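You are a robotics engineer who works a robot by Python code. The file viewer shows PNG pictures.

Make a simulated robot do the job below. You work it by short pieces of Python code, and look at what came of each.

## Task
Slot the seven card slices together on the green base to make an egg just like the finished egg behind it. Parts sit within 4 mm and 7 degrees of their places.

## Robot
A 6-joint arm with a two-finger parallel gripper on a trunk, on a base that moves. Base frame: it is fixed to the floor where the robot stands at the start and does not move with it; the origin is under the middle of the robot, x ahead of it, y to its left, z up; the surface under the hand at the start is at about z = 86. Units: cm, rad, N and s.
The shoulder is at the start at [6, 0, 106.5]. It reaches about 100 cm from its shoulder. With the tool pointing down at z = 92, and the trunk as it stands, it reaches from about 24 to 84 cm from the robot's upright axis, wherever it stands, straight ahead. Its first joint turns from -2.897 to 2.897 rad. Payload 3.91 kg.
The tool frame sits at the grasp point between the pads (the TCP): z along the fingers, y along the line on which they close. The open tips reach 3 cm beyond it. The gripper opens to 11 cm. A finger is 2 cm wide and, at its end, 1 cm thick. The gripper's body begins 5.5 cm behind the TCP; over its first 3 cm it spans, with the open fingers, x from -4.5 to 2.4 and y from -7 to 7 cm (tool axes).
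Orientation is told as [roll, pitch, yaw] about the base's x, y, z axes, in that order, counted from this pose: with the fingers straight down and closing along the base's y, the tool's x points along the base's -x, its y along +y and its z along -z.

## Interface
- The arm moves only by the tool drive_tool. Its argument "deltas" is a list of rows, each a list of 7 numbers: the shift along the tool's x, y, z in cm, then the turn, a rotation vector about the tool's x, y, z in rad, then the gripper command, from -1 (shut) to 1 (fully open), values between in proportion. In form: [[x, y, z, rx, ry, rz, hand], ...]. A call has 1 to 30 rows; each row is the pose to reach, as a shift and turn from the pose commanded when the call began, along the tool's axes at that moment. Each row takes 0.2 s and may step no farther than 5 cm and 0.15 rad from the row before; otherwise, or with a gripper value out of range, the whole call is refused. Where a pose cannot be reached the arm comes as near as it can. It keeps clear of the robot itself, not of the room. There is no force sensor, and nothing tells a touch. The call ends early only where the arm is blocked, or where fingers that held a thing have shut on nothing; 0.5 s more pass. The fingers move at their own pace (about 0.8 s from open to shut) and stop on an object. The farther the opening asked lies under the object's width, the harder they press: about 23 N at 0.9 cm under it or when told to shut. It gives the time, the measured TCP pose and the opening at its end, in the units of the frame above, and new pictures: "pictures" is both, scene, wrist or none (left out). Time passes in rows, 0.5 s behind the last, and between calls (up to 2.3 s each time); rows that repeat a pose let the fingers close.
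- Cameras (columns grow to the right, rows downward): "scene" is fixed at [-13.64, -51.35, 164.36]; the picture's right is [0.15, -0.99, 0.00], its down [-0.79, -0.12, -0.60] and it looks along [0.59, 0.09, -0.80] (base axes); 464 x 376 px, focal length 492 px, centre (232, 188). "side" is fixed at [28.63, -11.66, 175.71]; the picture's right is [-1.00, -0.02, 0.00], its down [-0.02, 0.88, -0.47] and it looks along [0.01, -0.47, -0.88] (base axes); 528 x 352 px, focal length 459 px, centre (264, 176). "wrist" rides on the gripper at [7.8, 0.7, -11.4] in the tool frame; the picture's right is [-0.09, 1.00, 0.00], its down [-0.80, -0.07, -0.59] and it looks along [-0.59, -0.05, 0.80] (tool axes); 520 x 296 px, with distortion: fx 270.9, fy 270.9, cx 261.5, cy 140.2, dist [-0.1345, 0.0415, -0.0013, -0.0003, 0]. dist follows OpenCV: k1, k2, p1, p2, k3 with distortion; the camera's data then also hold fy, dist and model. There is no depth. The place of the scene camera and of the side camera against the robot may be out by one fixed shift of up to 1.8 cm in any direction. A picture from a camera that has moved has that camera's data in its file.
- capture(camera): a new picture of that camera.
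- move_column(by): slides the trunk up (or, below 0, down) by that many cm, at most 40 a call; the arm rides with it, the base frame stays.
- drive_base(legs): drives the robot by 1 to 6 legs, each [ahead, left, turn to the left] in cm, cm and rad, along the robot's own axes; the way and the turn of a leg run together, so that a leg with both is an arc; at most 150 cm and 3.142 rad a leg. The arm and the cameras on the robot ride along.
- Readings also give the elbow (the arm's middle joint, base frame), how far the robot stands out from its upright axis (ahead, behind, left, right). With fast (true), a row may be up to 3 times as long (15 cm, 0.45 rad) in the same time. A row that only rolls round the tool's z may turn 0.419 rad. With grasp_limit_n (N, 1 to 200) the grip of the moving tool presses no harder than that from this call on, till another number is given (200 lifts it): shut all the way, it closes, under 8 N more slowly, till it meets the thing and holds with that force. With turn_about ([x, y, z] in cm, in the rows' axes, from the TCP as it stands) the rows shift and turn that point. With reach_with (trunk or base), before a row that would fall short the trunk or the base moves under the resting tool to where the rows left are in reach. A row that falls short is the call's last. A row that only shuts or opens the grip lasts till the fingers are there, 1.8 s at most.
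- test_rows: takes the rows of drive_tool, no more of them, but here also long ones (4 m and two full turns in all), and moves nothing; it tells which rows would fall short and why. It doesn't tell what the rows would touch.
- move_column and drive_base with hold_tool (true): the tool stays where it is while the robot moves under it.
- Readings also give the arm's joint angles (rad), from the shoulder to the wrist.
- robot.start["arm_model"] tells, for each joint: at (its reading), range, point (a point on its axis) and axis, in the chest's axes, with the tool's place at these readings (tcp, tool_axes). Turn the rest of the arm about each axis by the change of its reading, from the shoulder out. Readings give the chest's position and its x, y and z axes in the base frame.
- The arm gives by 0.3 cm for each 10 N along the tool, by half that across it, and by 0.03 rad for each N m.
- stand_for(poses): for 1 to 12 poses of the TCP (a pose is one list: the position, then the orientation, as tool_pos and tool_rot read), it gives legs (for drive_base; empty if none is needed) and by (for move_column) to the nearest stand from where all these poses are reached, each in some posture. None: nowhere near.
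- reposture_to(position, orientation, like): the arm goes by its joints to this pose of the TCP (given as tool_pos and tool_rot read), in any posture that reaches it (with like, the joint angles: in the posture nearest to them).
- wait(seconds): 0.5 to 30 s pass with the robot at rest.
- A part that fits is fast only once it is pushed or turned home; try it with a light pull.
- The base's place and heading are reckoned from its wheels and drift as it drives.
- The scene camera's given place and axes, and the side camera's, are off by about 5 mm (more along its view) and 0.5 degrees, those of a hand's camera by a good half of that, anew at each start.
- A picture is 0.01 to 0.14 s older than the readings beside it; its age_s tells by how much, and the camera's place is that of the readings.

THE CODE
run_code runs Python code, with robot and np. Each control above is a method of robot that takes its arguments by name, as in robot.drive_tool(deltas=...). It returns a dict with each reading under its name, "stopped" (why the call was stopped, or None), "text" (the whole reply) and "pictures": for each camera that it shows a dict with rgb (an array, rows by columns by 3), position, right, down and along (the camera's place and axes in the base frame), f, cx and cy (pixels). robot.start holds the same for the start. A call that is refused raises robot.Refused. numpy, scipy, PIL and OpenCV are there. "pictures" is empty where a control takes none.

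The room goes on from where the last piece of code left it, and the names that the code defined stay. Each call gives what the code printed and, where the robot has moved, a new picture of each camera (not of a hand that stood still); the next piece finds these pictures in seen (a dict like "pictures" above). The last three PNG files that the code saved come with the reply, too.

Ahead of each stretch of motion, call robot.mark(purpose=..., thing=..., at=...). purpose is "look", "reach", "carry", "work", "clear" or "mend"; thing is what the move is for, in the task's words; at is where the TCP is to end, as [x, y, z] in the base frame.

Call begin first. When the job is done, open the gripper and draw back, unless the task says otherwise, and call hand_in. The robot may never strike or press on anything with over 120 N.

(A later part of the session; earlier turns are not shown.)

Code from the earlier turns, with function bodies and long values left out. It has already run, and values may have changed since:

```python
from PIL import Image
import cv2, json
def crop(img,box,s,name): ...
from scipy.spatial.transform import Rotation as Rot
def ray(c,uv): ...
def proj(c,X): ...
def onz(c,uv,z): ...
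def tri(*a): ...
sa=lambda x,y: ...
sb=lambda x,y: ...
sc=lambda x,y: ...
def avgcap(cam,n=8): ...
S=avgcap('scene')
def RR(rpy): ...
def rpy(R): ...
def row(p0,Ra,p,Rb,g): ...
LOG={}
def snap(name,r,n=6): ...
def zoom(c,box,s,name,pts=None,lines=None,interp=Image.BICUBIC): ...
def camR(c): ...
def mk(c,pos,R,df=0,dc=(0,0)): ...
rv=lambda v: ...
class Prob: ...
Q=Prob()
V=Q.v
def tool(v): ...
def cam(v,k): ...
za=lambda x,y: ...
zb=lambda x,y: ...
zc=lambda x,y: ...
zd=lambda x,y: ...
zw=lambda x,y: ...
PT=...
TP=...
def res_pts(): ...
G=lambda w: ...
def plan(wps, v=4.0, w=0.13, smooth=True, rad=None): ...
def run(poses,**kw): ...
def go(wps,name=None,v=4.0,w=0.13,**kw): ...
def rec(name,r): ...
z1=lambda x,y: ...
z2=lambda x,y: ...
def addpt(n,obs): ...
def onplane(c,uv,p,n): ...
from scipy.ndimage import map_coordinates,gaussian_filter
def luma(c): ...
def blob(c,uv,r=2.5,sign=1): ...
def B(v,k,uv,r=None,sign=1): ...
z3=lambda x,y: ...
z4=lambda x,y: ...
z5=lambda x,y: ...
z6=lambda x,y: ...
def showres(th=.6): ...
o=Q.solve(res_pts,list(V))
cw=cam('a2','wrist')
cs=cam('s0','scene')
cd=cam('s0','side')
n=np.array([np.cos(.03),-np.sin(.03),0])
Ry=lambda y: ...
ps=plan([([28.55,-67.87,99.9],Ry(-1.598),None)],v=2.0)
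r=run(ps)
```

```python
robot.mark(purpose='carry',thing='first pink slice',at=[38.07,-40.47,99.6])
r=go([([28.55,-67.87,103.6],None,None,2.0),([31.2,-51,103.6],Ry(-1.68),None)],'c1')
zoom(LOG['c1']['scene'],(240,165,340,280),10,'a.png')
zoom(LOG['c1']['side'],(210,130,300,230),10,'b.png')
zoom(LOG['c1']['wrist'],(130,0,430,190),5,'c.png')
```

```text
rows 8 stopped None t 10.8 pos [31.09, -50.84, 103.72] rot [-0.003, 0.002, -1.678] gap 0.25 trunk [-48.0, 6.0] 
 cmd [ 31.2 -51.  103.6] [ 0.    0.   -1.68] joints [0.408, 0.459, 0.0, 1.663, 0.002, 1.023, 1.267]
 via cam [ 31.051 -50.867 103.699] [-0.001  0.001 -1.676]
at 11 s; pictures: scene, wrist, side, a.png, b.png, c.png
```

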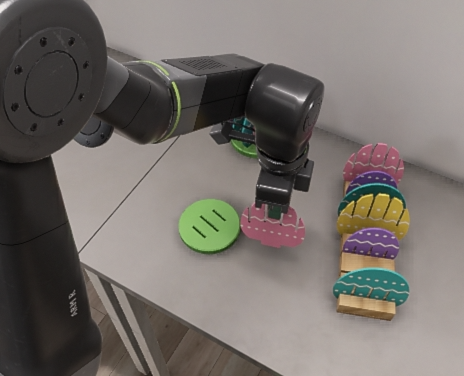

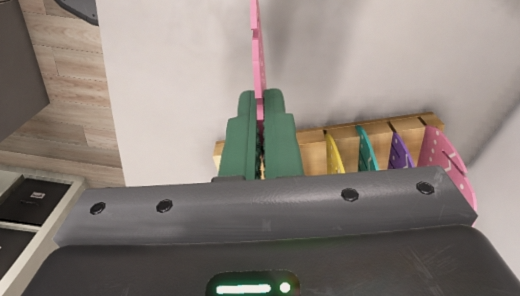

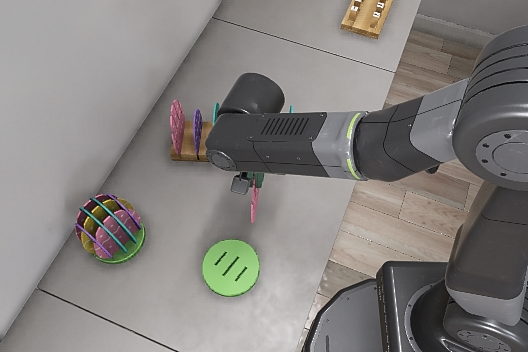

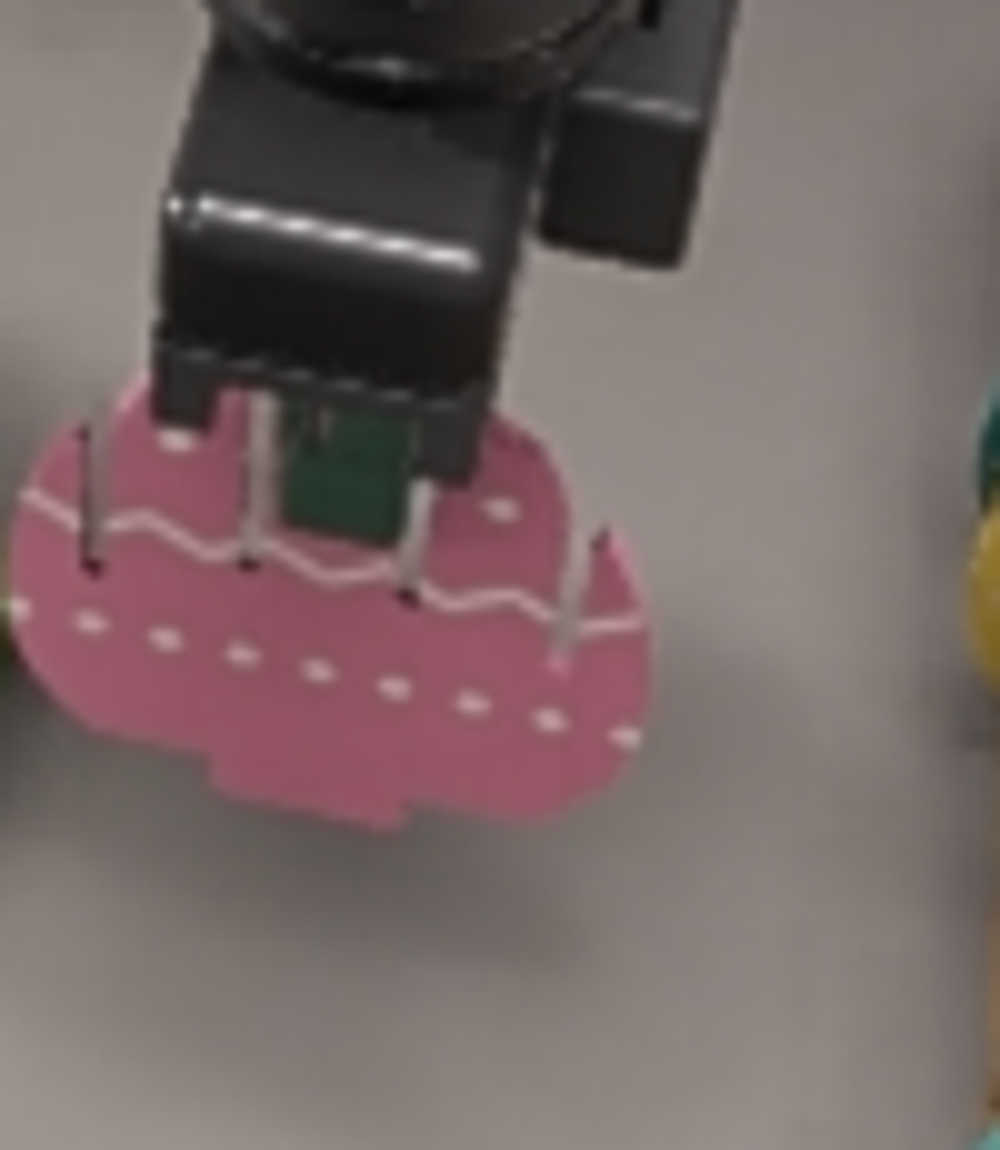

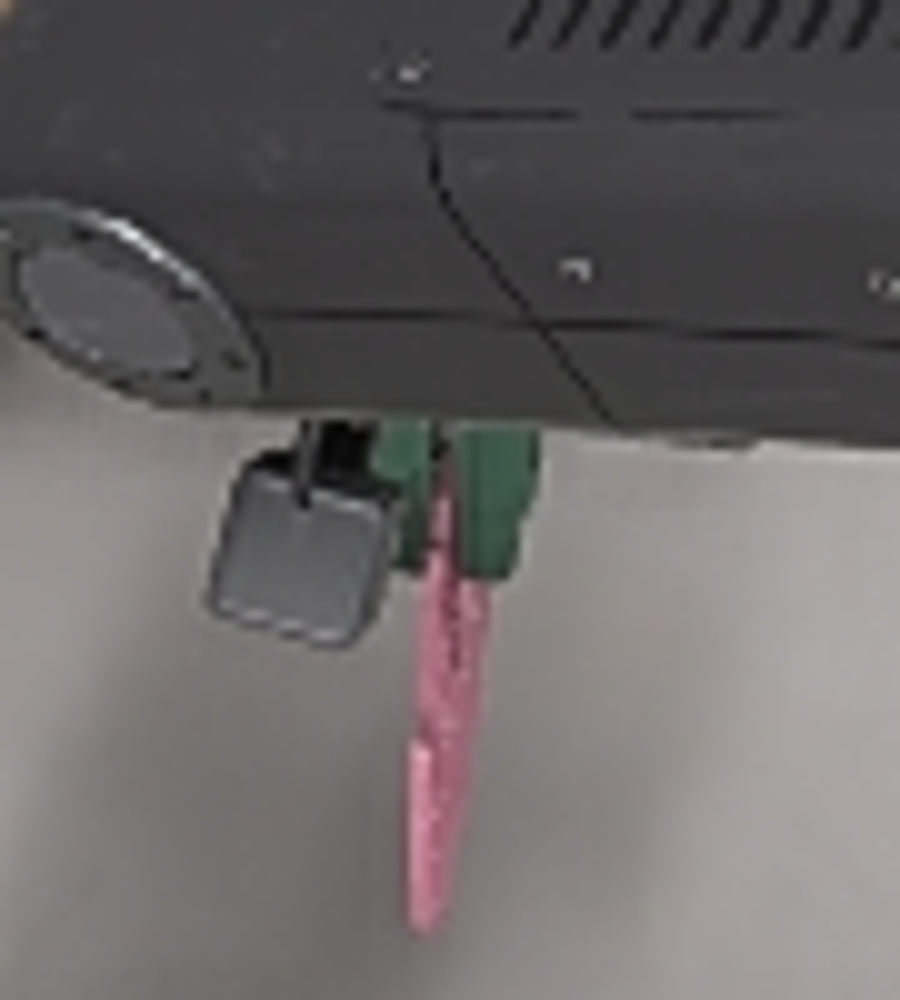

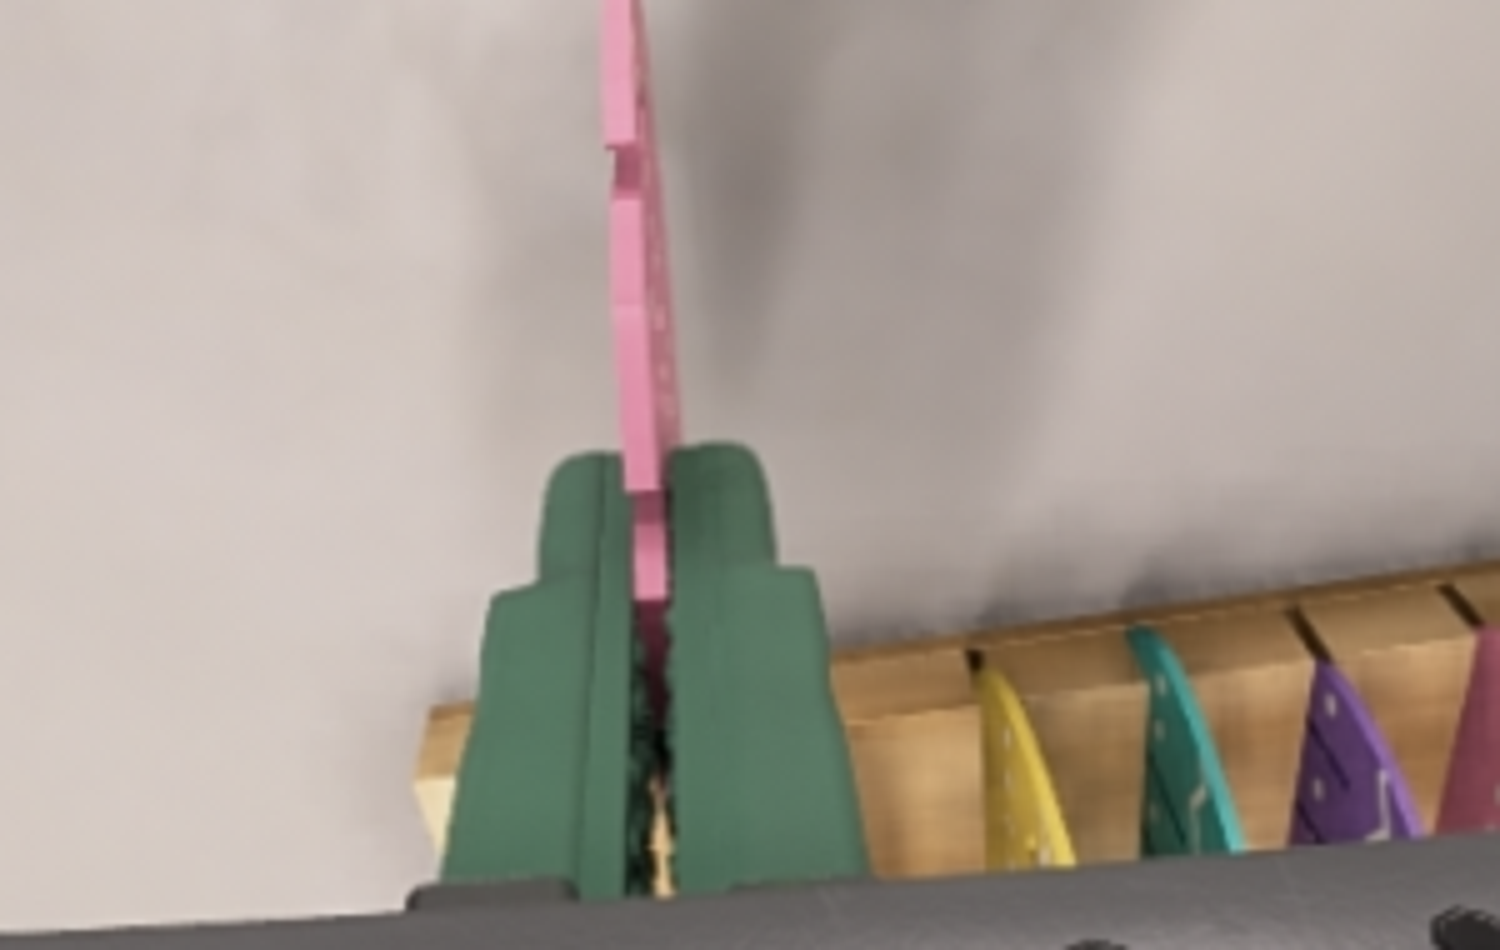

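```python
from PIL import ImageDraw
def rect(c,o,ex,ey,xr,yr,s=70,name=None,grid=True,lines=None):
    xs=np.arange(xr[0],xr[1],1/s)+.5/s;ys=np.arange(yr[1],yr[0],-1/s)-.5/s;gx,gy=np.meshgrid(xs,ys)
    uv=proj(c,o+gx.reshape(-1,1)*ex+gy.reshape(-1,1)*ey)-.5
    im=cv2.remap(c['rgb'],uv[:,0].reshape(gx.shape).astype(np.float32),uv[:,1].reshape(gx.shape).astype(np.float32),cv2.INTER_CUBIC)
    im=Image.fromarray(im);d=ImageDraw.Draw(im);T=lambda x,y:((x-xr[0])*s,(yr[1]-y)*s)
    if grid:
        for x in range(int(np.ceil(xr[0])),int(xr[1])+1):
            d.text(T(x,yr[1]),str(x),fill=(0,0,255))
            for y in range(int(np.ceil(yr[0])),int(yr[1])+1):
                a,b=T(x,y);d.line([a-3,b,a+3,b],fill=(0,0,255));d.line([a,b-3,a,b+3],fill=(0,0,255))
        for y in range(int(np.ceil(yr[0])),int(yr[1])+1):d.text(T(xr[0],y),str(y),fill=(0,0,255))
    for l in lines or []: d.line([T(*q) for q in l],fill=(255,0,0))
    if name:im.save(name)
    return im
p,R=tool('c1');c=cam('c1','scene')
rect(c,p-R[:,1]*.15,R[:,0],-R[:,2],(-7,7),(-14,1),name='a.png')
z7=lambda x,y:(240+x/10,165+y/10)
for uv in [(90,622),(166,638),(242,654),(318,671),(394,687),(471,703),(548,720),(500,508)]:
    print(R.T@(onplane(c,blob(c,z7(*uv)),p-R[:,1]*.15,R[:,1])-p))
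p,R=tool('g1');c=cam('g1','wrist')
ex=np.array([np.sin(.029),np.cos(.029),0]);ez=np.array([.04,0,1.])
rect(cam('a2','wrist'),V['Xyd2'],ex,ez,(-7,7),(-9,5),name='b.png')
rect(cam('c1','scene'),[32.4,-67.95,87],ex,np.array([.03,0,1.]),(-7,7),(-1,14),name='c.png')
```

```text
[ 3.903 -0.15   8.658]
[ 2.603 -0.15   8.637]
[ 1.3  -0.15  8.61]
[-0.022 -0.15   8.598]
[-1.307 -0.15   8.581]
[-2.619 -0.15   8.555]
[-3.929 -0.15   8.537]
[-2.595 -0.15   2.725]
at 11 s; pictures: a.png, b.png, c.png
```

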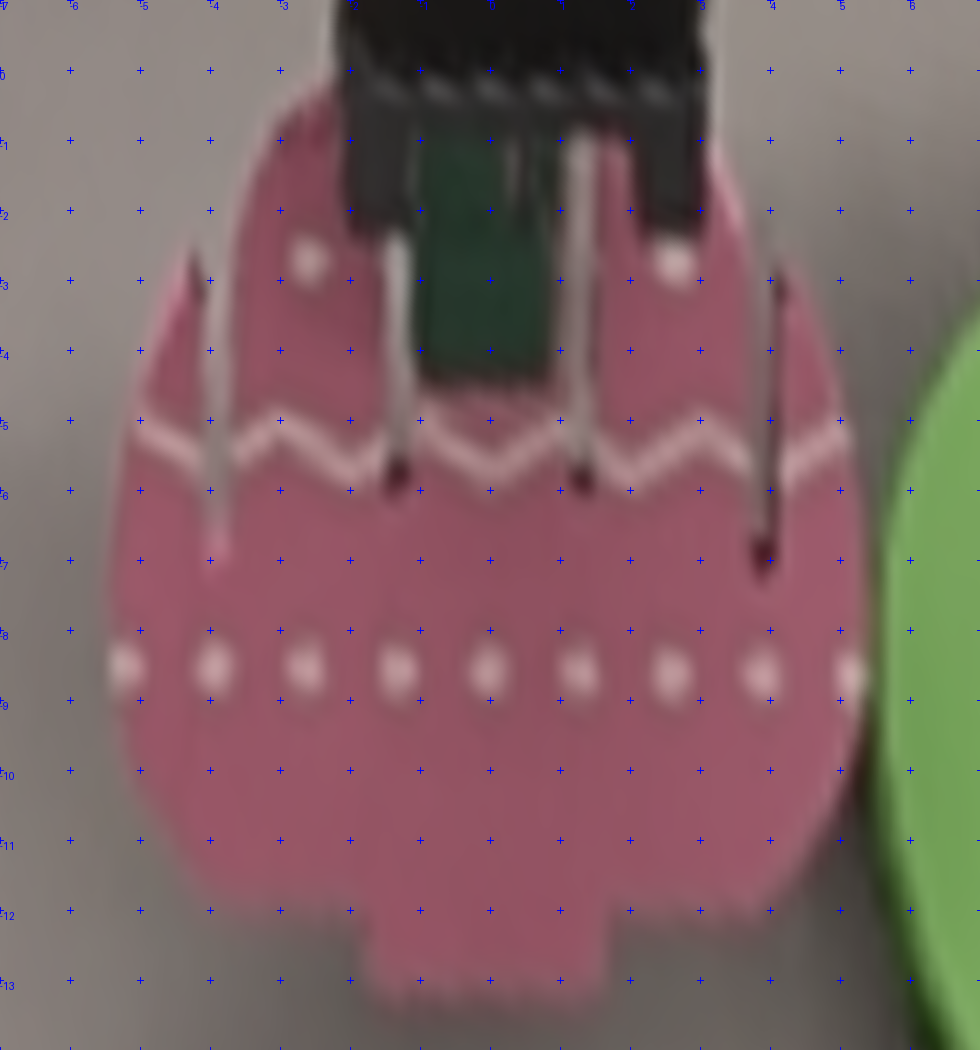

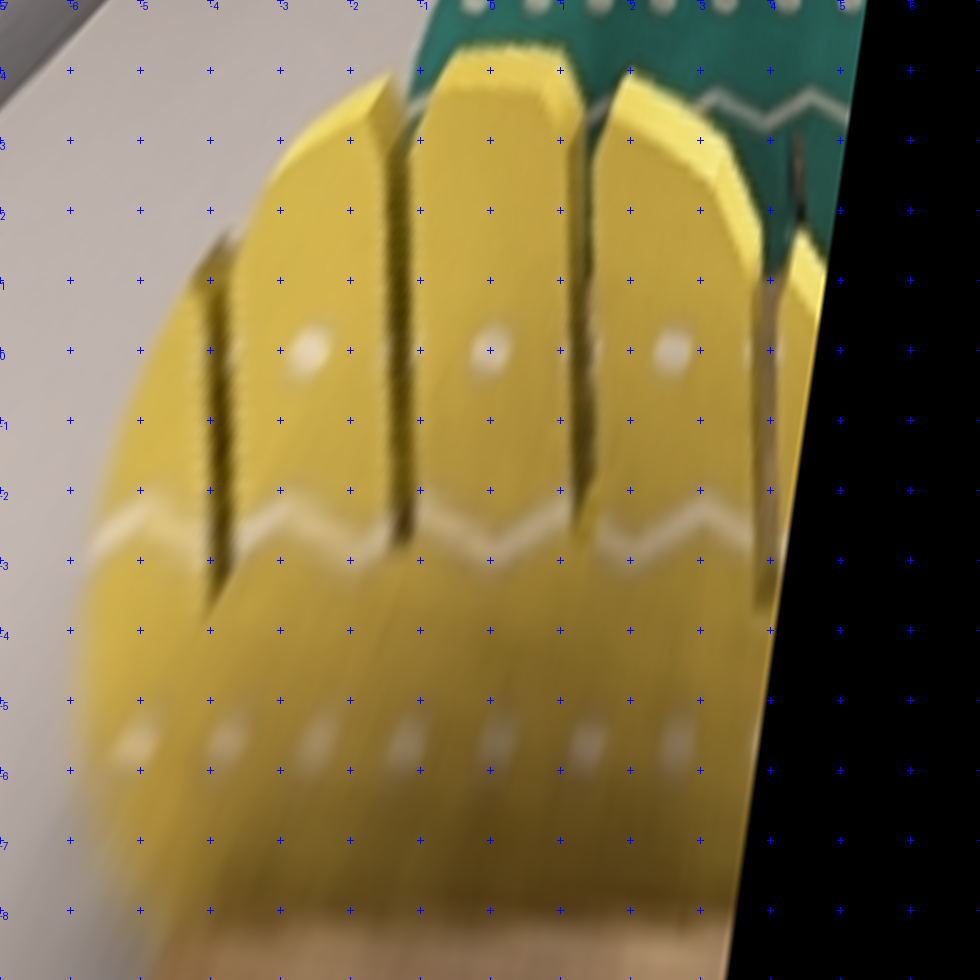

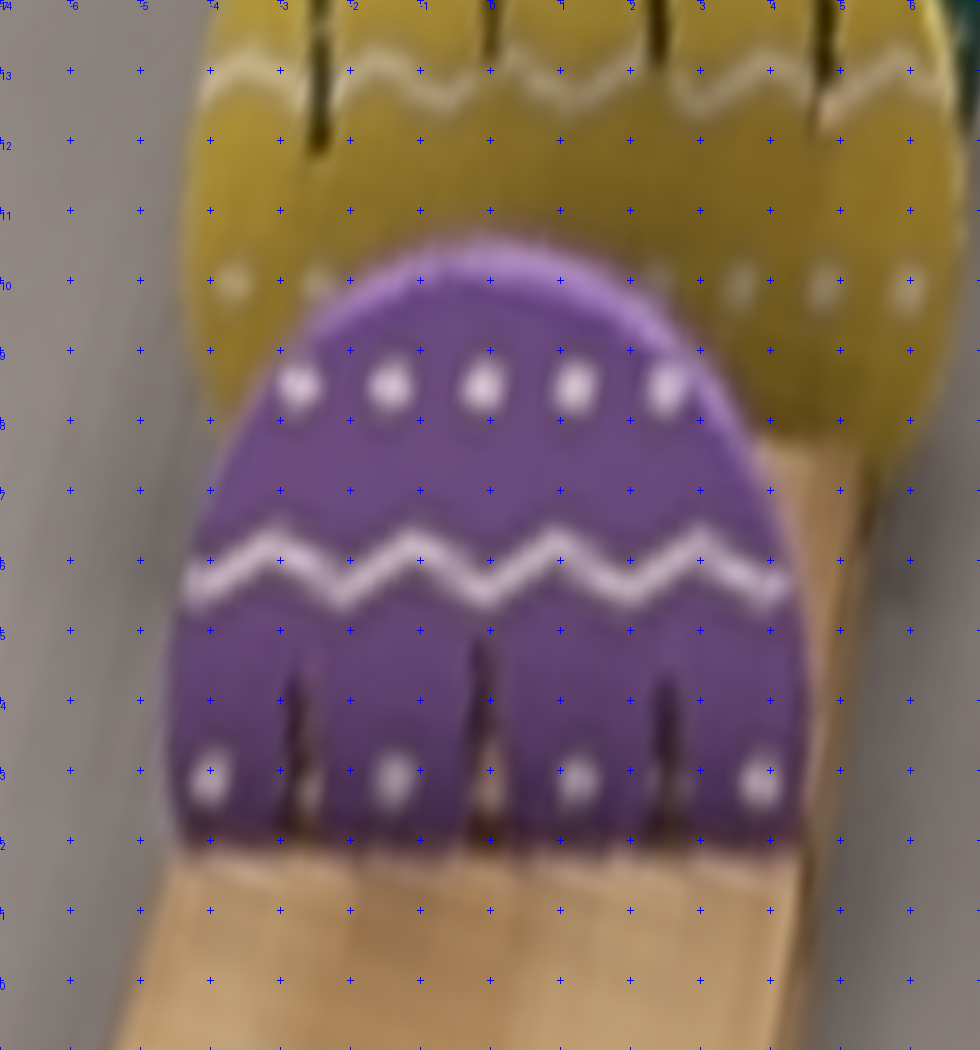

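```python
r=go([([38.06,-40.47,101.2],Ry(-2.197),None)],'h1',v=3.5)
zoom(LOG['h1']['scene'],(170,150,270,260),10,'a.png')
zoom(LOG['h1']['side'],(180,205,280,305),10,'b.png')
zoom(LOG['h1']['wrist'],(150,0,350,130),7,'c.png')
```

```text
rows 5 stopped None t 12.2 pos [38.14, -40.4, 101.32] rot [-0.002, -0.001, -2.193] gap 0.25 trunk [-48.0, 6.0] 
 cmd [ 38.06 -40.47 101.2 ] [ 0.     0.    -2.197] joints [0.133, 0.536, 0.0, 1.628, -0.002, 0.977, 2.063]
 via cam [ 37.94  -40.424 101.151] [-0.    -0.004 -2.196]
at 12 s; pictures: scene, wrist, side, a.png, b.png, c.png
```

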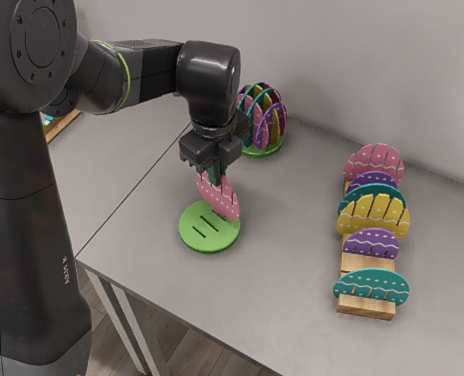

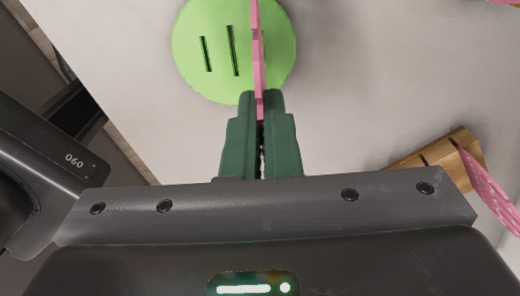

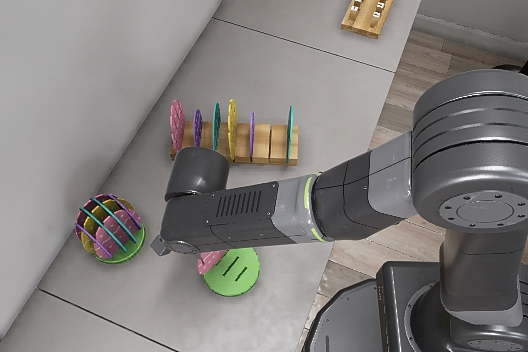

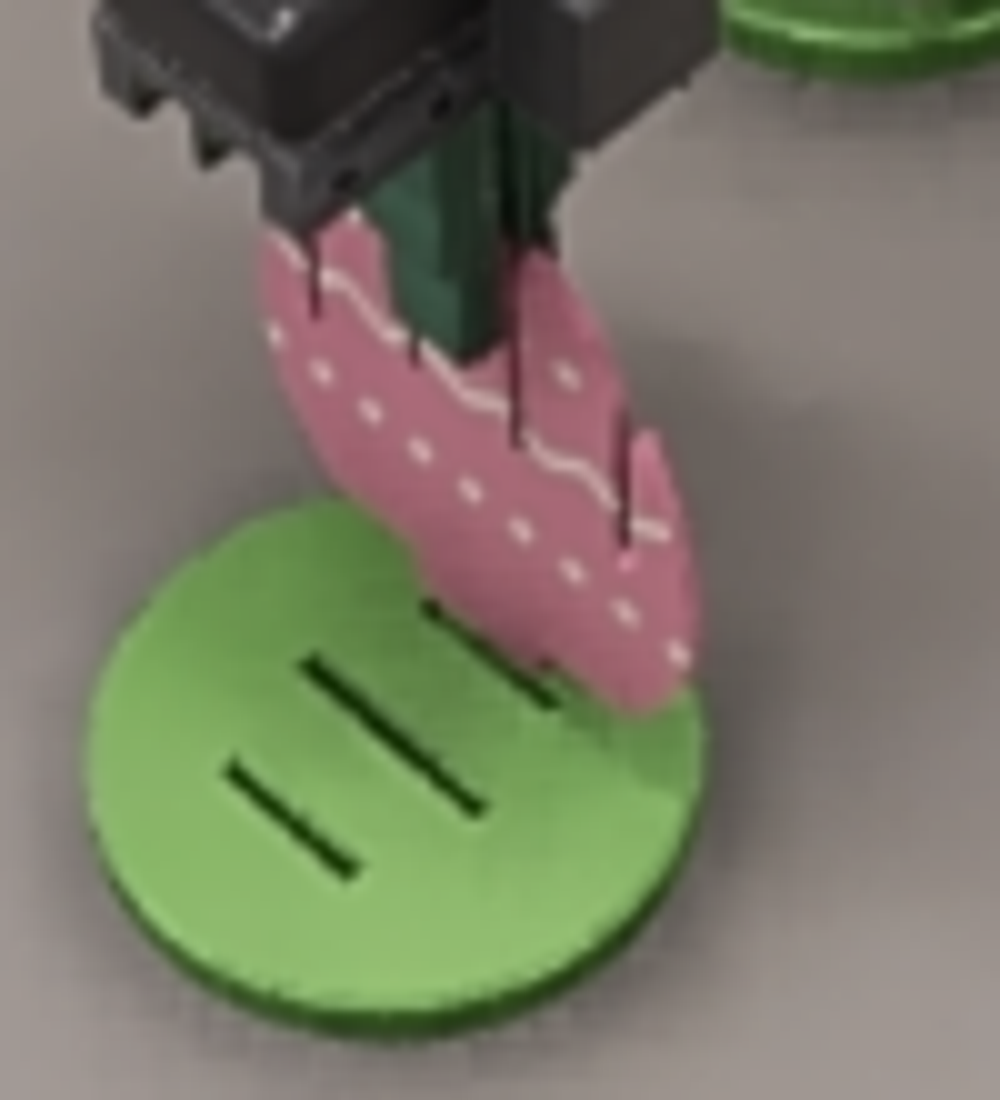

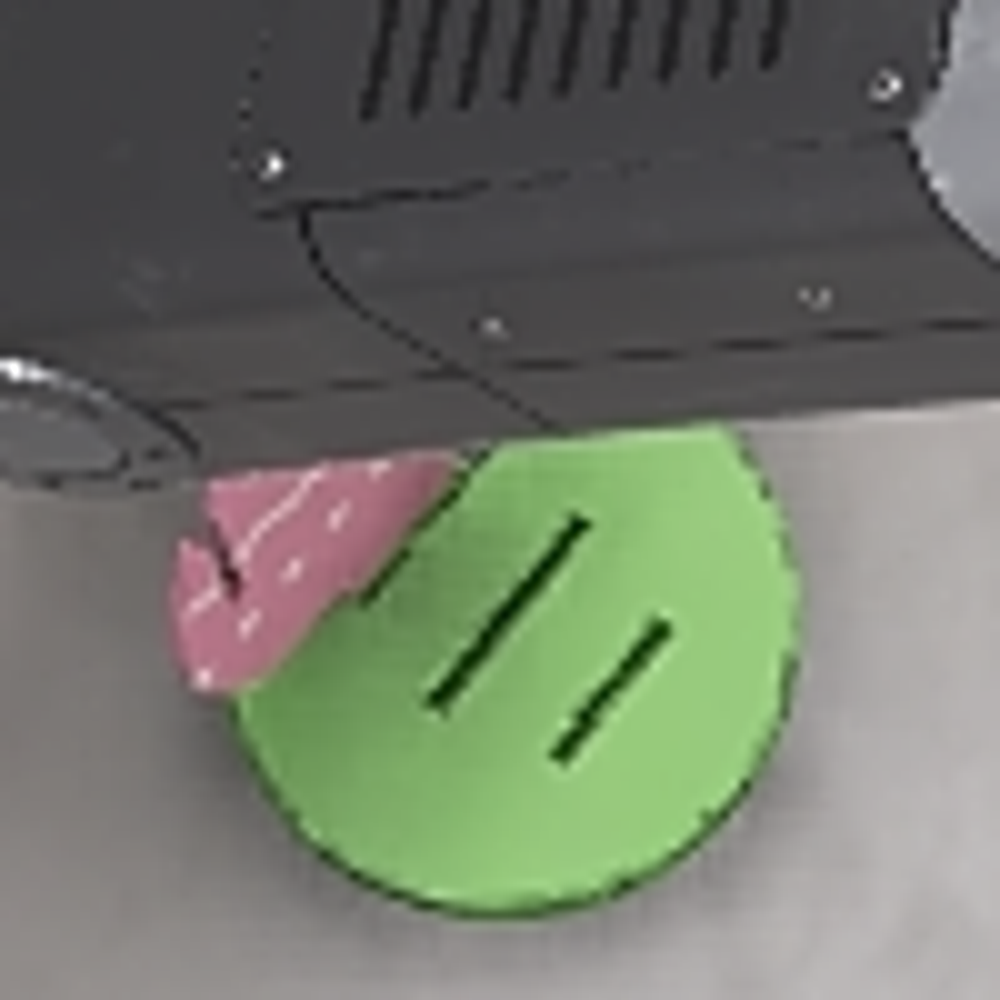

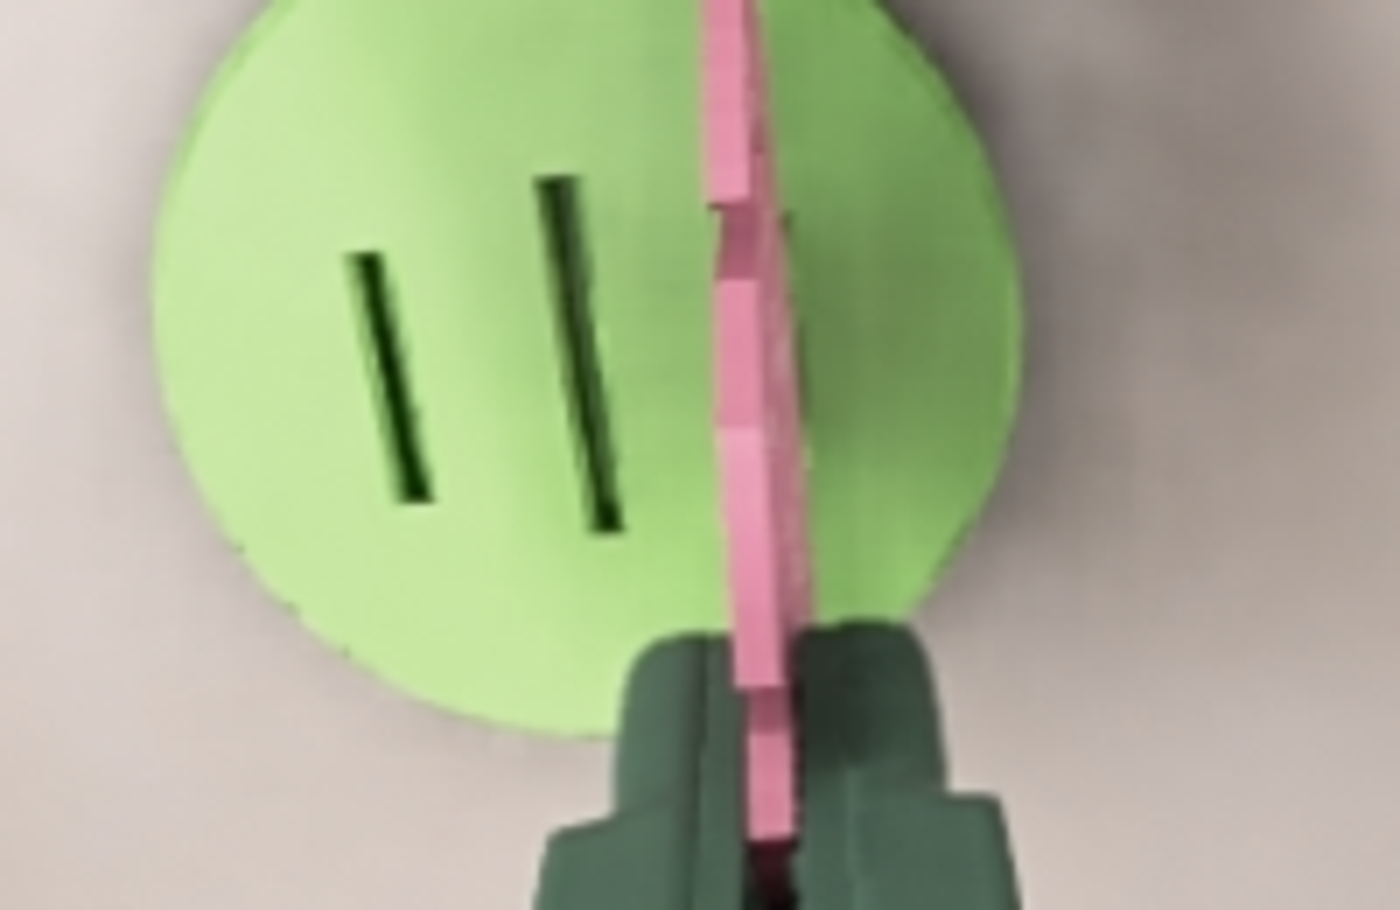

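```python
Q.add('base',[35.97,-38.93,87.24,np.radians(54.1)]);Q.add('bgeo',[6.0,2.45,1.75,.2,2.6],[.3,.2,.2,.05,.01])
Q.add('dots',[3.45,9.1],[.02,.3])
FL=np.diag([1.,-1,-1]);TH=.15
def opose(obj,v):
    if obj[:4]=='base': b=V[obj];return b[:3],rv([0,0,b[3]])
    d=V[obj]
    if obj[0]=='H': p,R=tool(v);return p+R@d[:3],R@FL@rv(d[3:])
    return d[:3],rv([0,0,d[5]])@rv([d[3],d[4],0])
def wpts(obj,v,loc):
    p,R=opose(obj,v);return p+np.atleast_2d(loc)@R.T
OB={}
def res_ob(keys=None):
    R=[];C={}
    for key,(v,k,obj,fn,uv,nr,sg) in OB.items():
        if keys is not None and not keys(key):continue
        if (v,k) not in C:C[v,k]=cam(v,k)
        e=proj(C[v,k],wpts(obj,v,fn()))-uv
        e=((e*nr).sum(1) if nr is not None else e.ravel())/sg
        R.append(e/(1+e*e/4)**.25)
    return R
def adddots(v,k,obj,ids,side,r=None,sg=.2,guess=None,tol=1.5):
    fn=lambda ids=ids:np.array([[1.3*i,side*TH,V['dots'][j]] for i,j in ids])
    c=cam(v,k);u0=proj(c,wpts(obj,v,fn())) if guess is None else np.array(guess,float)
    r=r or (4 if k=='wrist' else 2.5);Y=gaussian_filter(luma(c),.7);uv=[]
    for u in u0:
        g=np.arange(-tol,tol+.01,.25);gx,gy=np.meshgrid(g,g);a=map_coordinates(Y,[u[1]+gy-.5,u[0]+gx-.5],order=3,mode='nearest');i=np.argmax(a)
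        uv.append(blob(c,(u[0]+gx.flat[i],u[1]+gy.flat[i]),r))
    OB[(v,k,obj,'dots')]=(v,k,obj,fn,np.array(uv),None,sg)
def addedge(v,k,obj,tag,fn,tan,rng=2.0,sg=.4,mode='rgb',minc=6):
    c=cam(v,k);loc=fn();u0=proj(c,wpts(obj,v,loc));t=proj(c,wpts(obj,v,loc+.01*np.array(tan)))-u0;t/=np.linalg.norm(t,axis=1)[:,None];n=t[:,::-1]*[1,-1]
    g=np.arange(-rng-1,rng+1.01,.1);pts=u0[:,None]+g[None,:,None]*n[:,None]
    pr=np.mean([np.stack([map_coordinates(c['img'][...,ch],[(pts+s*t[:,None])[...,1]-.5,(pts+s*t[:,None])[...,0]-.5],order=3,mode='nearest') for ch in range(3)],-1) for s in(-.5,0,.5)],0)
    Y=pr@[.299,.587,.114]
    if mode=='ridge':
        bg=Y[:,:1]+(Y[:,-1:]-Y[:,:1])*np.linspace(0,1,len(g));d=np.clip((bg-Y)/bg-.15,0,.4);off=(d*g).sum(1)/(d.sum(1)+1e-9);ok=d.max(1)>.1
    else:
        if mode=='rgb':gr=np.linalg.norm(np.gradient(pr,.1,axis=1),axis=2)
        elif mode=='Y':gr=np.abs(np.gradient(Y,.1,axis=1))
        else: gr=np.abs(np.gradient(pr@np.array(mode),.1,axis=1))
        gr=gr*(np.abs(g)<=rng+.3);m=gr.max(1);i0=gr.argmax(1);w=np.clip(gr-.6*m[:,None],0,None)*(np.abs(g[None]-g[i0][:,None])<1.2);off=(w*g).sum(1)/(w.sum(1)+1e-9);ok=(m>minc)&(np.abs(g[i0])<rng)
    uv=u0+off[:,None]*n;H_,W_=c['rgb'].shape[:2];ok&=(uv[:,0]>2)&(uv[:,1]>2)&(uv[:,0]<W_-2)&(uv[:,1]<H_-2)
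    OB.pop((v,k,obj,tag),None)
    if ok.any():OB[(v,k,obj,tag)]=(v,k,obj,lambda:fn()[ok],uv[ok],n[ok],sg)
def addslots(v,k,js,obj='base'):
    for j in js:
        Lh=lambda j=j:V['bgeo'][1 if j==0 else 2];s=np.linspace(-.8,.8,9)
        addedge(v,k,obj,'ridge%d'%j,lambda j=j,Lh=Lh:np.stack([s*Lh(),0*s+j*V['bgeo'][4],0*s],1),[1,0,0],rng=4 if k=='wrist' else 2.5,mode='ridge',sg=.4)
        addedge(v,k,obj,'ends%d'%j,lambda j=j,Lh=Lh:np.array([[e*Lh(),j*V['bgeo'][4],0] for e in(-1,1)]),[0,1,0],mode='Y',sg=.25)
def addcirc(v,k,a0,a1,obj='base',tag='circ',mode='rgb'):
    a=np.radians(np.arange(a0,a1,8.));addedge(v,k,obj,tag,lambda:V['bgeo'][0]*np.stack([np.cos(a),np.sin(a),0*a],1),np.stack([-np.sin(a),np.cos(a),0*a],1),sg=.6,mode=mode,rng=1.5)
def showob(v,k,box,s,name,extra=None):
    c=cam(v,k);im=zoom(c,box,s,None,lines=[proj(c,l) for l in extra] if extra else None);d=ImageDraw.Draw(im)
    for key,(vv,kk,obj,fn,uv,nr,sg) in OB.items():
        if (vv,kk)!=(v,k):continue
        for pts,col in((uv,(0,0,255)),(proj(c,wpts(obj,v,fn())),(255,0,0))):
            for u,w in pts:x,y=(u-box[0])*s,(w-box[1])*s;d.ellipse([x-1.5,y-1.5,x+1.5,y+1.5],fill=col)
    if name:im.save(name)
    return im
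def obres(keys=None):
    for key,(v,k,obj,fn,uv,nr,sg) in OB.items():
        if keys is not None and not keys(key):continue
        e=proj(cam(v,k),wpts(obj,v,fn()))-uv
        if nr is not None:e=(e*nr).sum(1)
        print(key,len(e),'mean',np.round(e.mean(0),2),'rms',np.round(np.sqrt((e**2).mean()),2))
for n in('fL','fR','mL','mR','nL','nR'):PT.pop(n);V.pop('X'+n)
Q.add('H1',[0,0,12.05,0,0,0],[.5,.15,.5,.012,.03,.006])
def res_grip():
    R=[]
    for n in V:
        if n[0]=='H':
            d=V[n];nn=(FL@rv(d[3:]))[:,1];R.append([((np.array([0,0,2.0])-d[:3])@nn)/.015])
    return R
z8=lambda x,y:(170+x/10,150+y/10);z9=lambda x,y:(180+x/10,205+y/10)
lo=[(i,0) for i in(3,2,1,0,-1,-2,-3)]
adddots('c1','scene','H1',lo+[(-2,1)],1)
adddots('h1','scene','H1',lo+[(-2,1)],1,guess=[z8(*u) for u in[(321,373),(371,411),(420,450),(470,490),(521,530),(572,570),(624,611),(566,376)]])
adddots('h1','side','H1',[(3,0),(2,0),(1,0)],1,guess=[z9(*u) for u in[(248,624),(292,570),(338,516)]],r=2)
addpt('rackNLb',[('c1','wrist',z6(432,707))]);addpt('rs1',[('c1','wrist',z6(1441,586))]);addpt('rs2',[('c1','wrist',z6(1292,608))]);addpt('rs4',[('c1','wrist',z6(971,650))])
addpt('rackNLt',[('c1','wrist',z6(413,777))])
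for n,uv in[('yd1',(1398,257)),('yd2',(1353,475)),('yd3',(1312,658))]+[('tn%d'%i,u) for i,u in enumerate([(255,196),(282,308),(308,410),(332,505),(353,594),(374,675)])]:addpt(n,[B('g1','wrist',z6(*uv),6)])
# the near teal dots were seen from both faces: model them as a slice
Q.add('Wtn',[24.3,-67.8,86.5,0,0,np.pi/2-.028])
for vv,kk,sd_ in(('a2','wrist',-1),('g1','wrist',-1),('s0','scene',1)):
    adddots(vv,kk,'Wtn',[(3-i,1) for i in range(6)],sd_,guess=[[o[2] for o in PT['tn%d'%i] if o[0]==vv][0] for i in range(6)],r=6 if kk=='wrist' else None,tol=.25,sg=.3)
for i in range(6):PT.pop('tn%d'%i);V.pop('Xtn%d'%i)
def basefeat():
    addslots('s0','scene',(-1,0,1));addslots('s0','side',(-1,0,1));addslots('d0','wrist',(-1,));addslots('h1','wrist',(0,1))
    addcirc('h1','wrist',95,172);addcirc('h1','wrist',232,290,tag='c2');addcirc('d0','wrist',225,390)
import time;t0=time.time()
for it in range(2):
    basefeat();o=Q.solve(lambda:res_pts()+res_ob()+res_grip(),list(V),n=6);print(o.cost,time.time()-t0)
for n in V:
    if n[0] not in 'XT':print(n,V[n],Q.sd[n])
obres();showres()
def rel(obj,v,base='base'):
    pb,Rb=opose(base,v);p,R=opose(obj,v);return Rb.T@(p-pb),np.degrees(Rot.from_matrix(Rb.T@R).as_euler('xyz'))
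print(rel('H1','h1'))
showob('h1','wrist',(160,0,310,120),9,'a.png');showob('h1','scene',(170,160,260,260),10,'b.png');
```

```text
68.09354708775399 8.393280267715454
67.37369222402442 18.150190830230713
shift [0.299 0.127 1.025] [0.406 0.39  0.479]
c_scene [ 0.12  -0.51   0.381 -0.002 -0.005  0.005] [0.378 0.382 0.48  0.002 0.002 0.002]
c_side [ 0.458  0.07  -0.07   0.002 -0.001 -0.   ] [0.388 0.385 0.469 0.003 0.003 0.002]
c_wrist [ 0.019 -0.108  0.354  0.    -0.003  0.005] [0.023 0.047 0.061 0.002 0.002 0.002]
t_s0 [-0.121 -0.112 -0.013  0.001  0.     0.002] [0.148 0.126 0.058 0.002 0.002 0.005]
t_d0 [-0.025 -0.014 -0.029 -0.     0.    -0.   ] [0.049 0.046 0.046 0.001 0.001 0.001]
t_a1 [-0.03  -0.033  0.013  0.    -0.001 -0.003] [0.043 0.043 0.047 0.001 0.001 0.001]
t_a2 [-0.023  0.017  0.013  0.     0.     0.002] [0.038 0.037 0.042 0.001 0.001 0.001]
t_g1 [ 0.033  0.052 -0.011  0.    -0.     0.   ] [0.038 0.038 0.042 0.001 0.001 0.001]
t_c1 [ 0.029 -0.046  0.07  -0.001 -0.     0.001] [0.039 0.036 0.046 0.001 0.001 0.001]
t_h1 [ 0.018  0.025 -0.046 -0.     0.     0.   ] [0.047 0.039 0.049 0.001 0.001 0.001]
base [ 35.866 -38.936  87.444   0.945] [0.044 0.042 0.095 0.004]
bgeo [5.713 2.434 1.737 0.2   2.601] [0.019 0.015 0.012 0.05  0.008]
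dots [3.449 9.263] [0.02  0.069]
H1 [ 0.057  0.005 12.135 -0.     0.004  0.004] [0.046 0.046 0.095 0.005 0.005 0.004]
Wtn [ 21.809 -67.629  86.995   0.265   0.005   1.543] [2.66  0.104 0.716 0.297 0.01  0.003]
('c1', 'scene', 'H1', 'dots') 8 mean [-0.01 -0.  ] rms 0.04
('h1', 'scene', 'H1', 'dots') 8 mean [-0.03  0.02] rms 0.04
('h1', 'side', 'H1', 'dots') 3 mean [-0.02 -0.11] rms 0.1
('a2', 'wrist', 'Wtn', 'dots') 6 mean [0.01 0.03] rms 0.07
('g1', 'wrist', 'Wtn', 'dots') 6 mean [-0.01 -0.01] rms 0.07
('s0', 'scene', 'Wtn', 'dots') 6 mean [-0.03 -0.01] rms 0.05
('s0', 'scene', 'base', 'ridge-1') 9 mean -0.09 rms 0.1
('s0', 'scene', 'base', 'ends-1') 2 mean -0.15 rms 0.15
('s0', 'scene', 'base', 'ridge0') 9 mean 0.01 rms 0.1
('s0', 'scene', 'base', 'ends0') 2 mean -0.0 rms 0.1
('s0', 'scene', 'base', 'ridge1') 9 mean 0.0 rms 0.06
('s0', 'scene', 'base', 'ends1') 2 mean 0.01 rms 0.14
('s0', 'side', 'base', 'ridge-1') 9 mean 0.13 rms 0.17
('s0', 'side', 'base', 'ends-1') 2 mean -0.14 rms 0.15
('s0', 'side', 'base', 'ridge0') 9 mean 0.08 rms 0.15
('s0', 'side', 'base', 'ends0') 2 mean -0.04 rms 0.09
('s0', 'side', 'base', 'ridge1') 9 mean 0.01 rms 0.15
('s0', 'side', 'base', 'ends1') 2 mean 0.04 rms 0.14
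('d0', 'wrist', 'base', 'ridge-1') 9 mean 0.06 rms 0.16
('d0', 'wrist', 'base', 'ends-1') 2 mean 0.13 rms 0.13
('h1', 'wrist', 'base', 'ridge0') 9 mean -0.18 rms 0.22
('h1', 'wrist', 'base', 'ends0') 2 mean -0.03 rms 0.09
('h1', 'wrist', 'base', 'ridge1') 9 mean 0.04 rms 0.1
('h1', 'wrist', 'base', 'ends1') 2 mean -0.09 rms 0.1
('h1', 'wrist', 'base', 'circ') 10 mean -0.14 rms 0.36
('h1', 'wrist', 'base', 'c2') 8 mean 0.6 rms 1.01
('d0', 'wrist', 'base', 'circ') 21 mean -0.17 rms 0.4
rs1 d0 wrist [-0.753  0.137]
rs2 d0 wrist [ 0.156 -0.786]
rackNLt a1 wrist [-0.005 -0.804]
rackNLt s0 scene [ 0.983 -0.297]
pl1 d0 wrist [ 0.624 -0.458]
pl2 a1 wrist [-0.257  0.631]
pl2 d0 wrist [ 0.64  -0.416]
(array([ 0.219, -2.679,  1.695]), array([0.105, 0.286, 0.464]))
at 12 s; pictures: a.png, b.png
```

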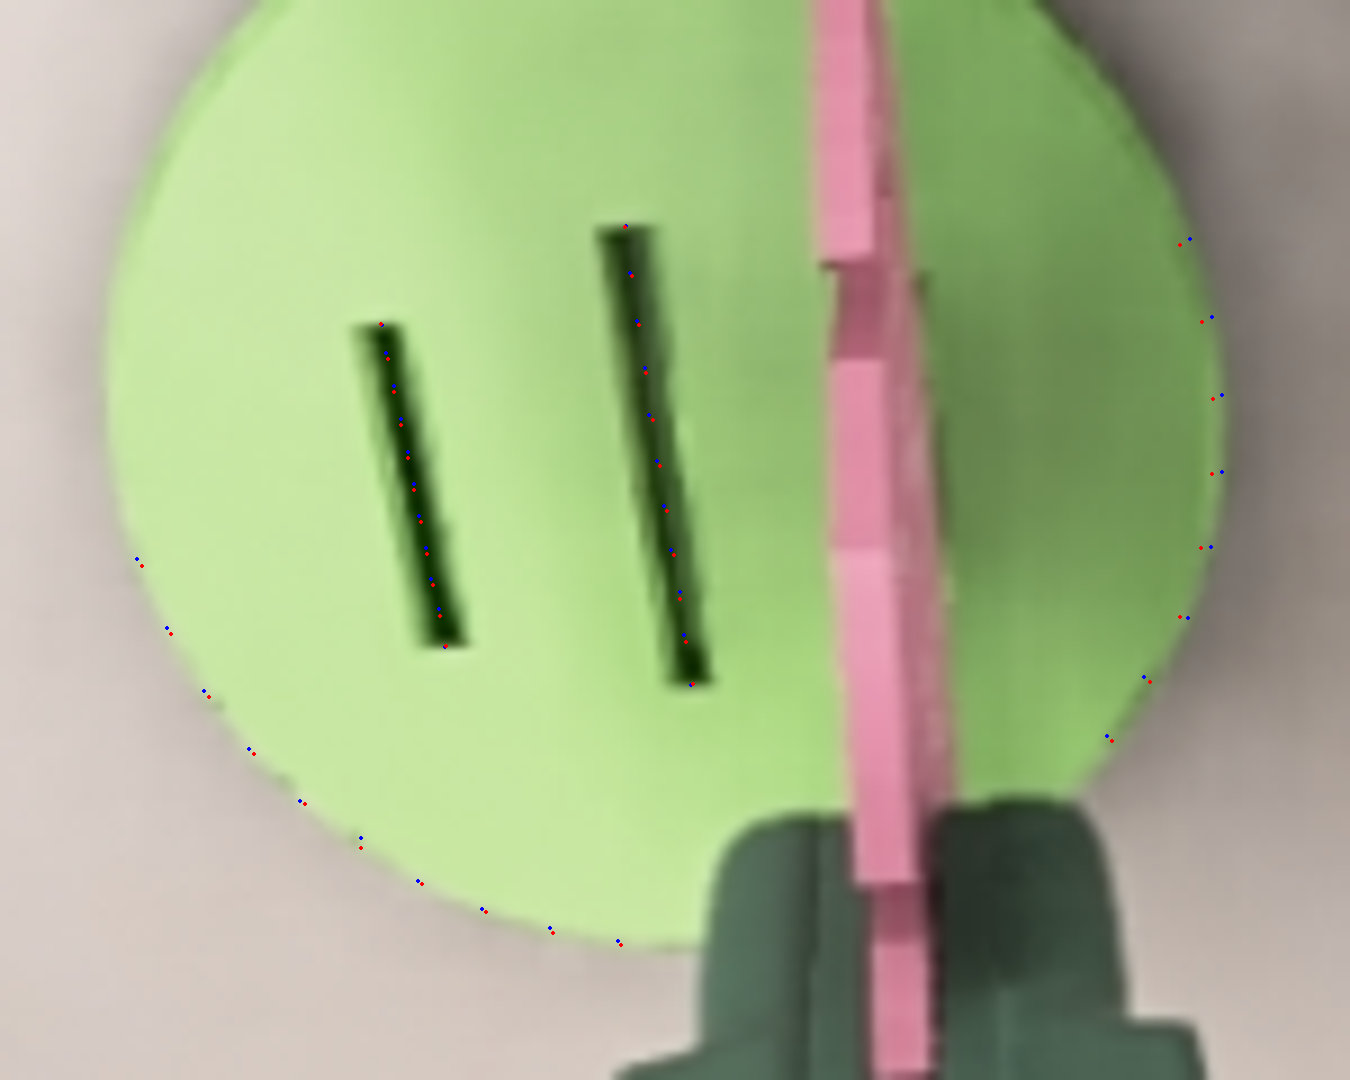

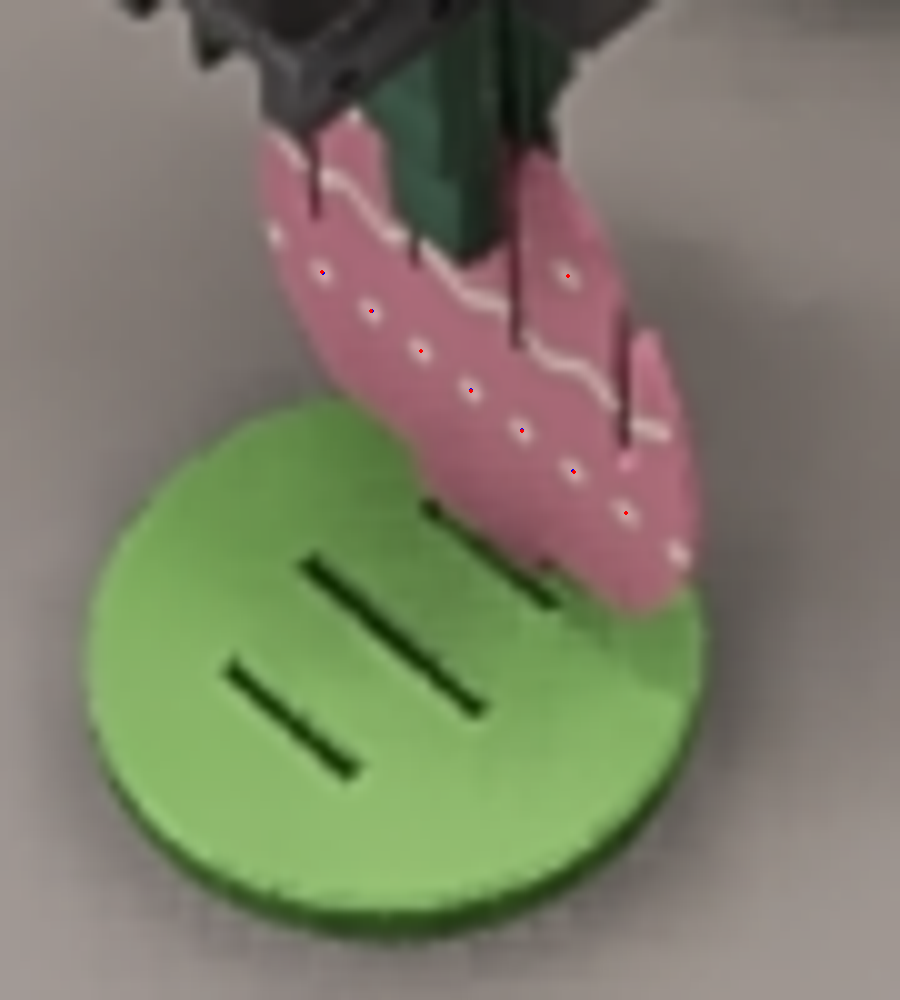

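```python
for key in [k for k in OB if k[3] in('circ','c2')]:OB.pop(key)
Q.add('Wtn',[24.3,-67.7,86.5,0,0,np.pi/2-.028],[5,5,5,.03,.05,.05])
EG=dict(R=6.0,z0=4.3,b=8.7,c=6.5)
def ztop(x,d): return EG['z0']+EG['b']*np.sqrt(np.clip(1-(x*x+d*d)/EG['R']**2,0,1))
def zbot(x,d): return np.maximum(0,EG['z0']-EG['c']*np.sqrt(np.clip(1-(x*x+d*d)/EG['R']**2,0,1)))
KD={'pink':2.6,'yellow':0,'teal':1.3,'purple':3.9}
def outline(kind,side=1):
    d=KD[kind];w=np.sqrt(EG['R']**2-d*d);x=w*np.cos(np.linspace(0,np.pi,50))
    Ls=[np.r_[np.c_[x,ztop(x,d)],np.c_[-x,zbot(x,d)]]]
    if kind in('pink','yellow'):
        t=1.68 if kind=='pink' else 2.38;Ls.append(np.array([[-t,0],[-t,-1.2],[t,-1.2],[t,0]]))
        for s in(-3.9,-1.3,1.3,3.9):
            m=(ztop(s,d)+zbot(s,d))/2;Ls.append(np.array([[s-.2,ztop(s-.2,d)],[s-.2,m],[s+.2,m],[s+.2,ztop(s+.2,d)]]))
    else:
        for s in(-2.6,0,2.6):
            m=(ztop(s,d)+zbot(s,d))/2;Ls.append(np.array([[s-.2,zbot(s-.2,d)],[s-.2,m],[s+.2,m],[s+.2,zbot(s+.2,d)]]))
    return [np.c_[l[:,0],np.full(len(l),side*TH),l[:,1]] for l in Ls]
def ol(obj,v,kind,side=1): return [wpts(obj,v,l) for l in outline(kind,side)]
def wristedges(v,obj,kind,xs,bot=True):
    d=KD[kind];xs=np.array(xs,float);sl=(ztop(xs+.01,d)-ztop(xs,d))/.01
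    addedge(v,'wrist',obj,'topL',lambda:np.c_[xs,0*xs+TH,ztop(xs,d)],np.c_[1+0*xs,0*xs,sl],sg=.5)
    if bot:
        xb=np.array([-3,-2.5,-2,-1.3,-.7,0,.7,1.3,2,2.5,3]) if kind!='purple' else np.array([-1.8,-1.3,-.8,.8,1.3,1.8]);zb_=zbot(xb,d)-(1.2*(np.abs(xb)<1.6) if kind in('pink','yellow') else 0)
        addedge(v,'wrist',obj,'botR',lambda:np.c_[xb,0*xb-TH,zb_],[1,0,0],sg=.5)
wristedges('c1','H1','pink',[1.9,2.2,2.5,2.8,4.4,4.7,5.0])
o=Q.solve(lambda:res_pts()+res_ob()+res_grip(),list(V),n=6);print(o.cost)
for n in('c_wrist','base','H1','t_h1','dots'):print(n,V[n],Q.sd[n])
obres(lambda k:k[2]=='H1');print(rel('H1','h1'))
def slotol(obj='base'):
    g=V['bgeo'];return [wpts(obj,None,[[a*g[1 if j==0 else 2],j*2.6+b*.2,0] for a,b in[(-1,-1),(1,-1),(1,1),(-1,1),(-1,-1)]]) for j in(-1,0,1)]
showob('c1','scene',(235,195,315,255),14,'a.png',ol('H1','c1','pink'))
showob('h1','scene',(185,160,250,245),14,'b.png',ol('H1','h1','pink')+slotol())
showob('h1','wrist',(190,0,300,125),9,'c.png',ol('H1','h1','pink',-1)[:2]+slotol());
```

```text
54.25943210785478
c_wrist [ 0.02  -0.095  0.353  0.001 -0.003  0.004] [0.022 0.048 0.061 0.002 0.002 0.002]
base [ 35.865 -38.933  87.415   0.944] [0.044 0.042 0.096 0.004]
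H1 [ 0.045 -0.019 12.162  0.002  0.005  0.004] [0.043 0.022 0.092 0.002 0.004 0.003]
t_h1 [ 0.031  0.026 -0.035  0.    -0.     0.   ] [0.046 0.039 0.049 0.001 0.001 0.001]
dots [3.449 9.247] [0.02  0.058]
('c1', 'scene', 'H1', 'dots') 8 mean [-0.01  0.01] rms 0.04
('h1', 'scene', 'H1', 'dots') 8 mean [-0.02  0.01] rms 0.03
('h1', 'side', 'H1', 'dots') 3 mean [-0.01 -0.11] rms 0.09
('c1', 'wrist', 'H1', 'topL') 7 mean -0.01 rms 0.17
('c1', 'wrist', 'H1', 'botR') 10 mean -0.09 rms 0.43
(array([ 0.218, -2.67 ,  1.709]), array([0.213, 0.324, 0.465]))
at 12 s; pictures: a.png, b.png, c.png
```

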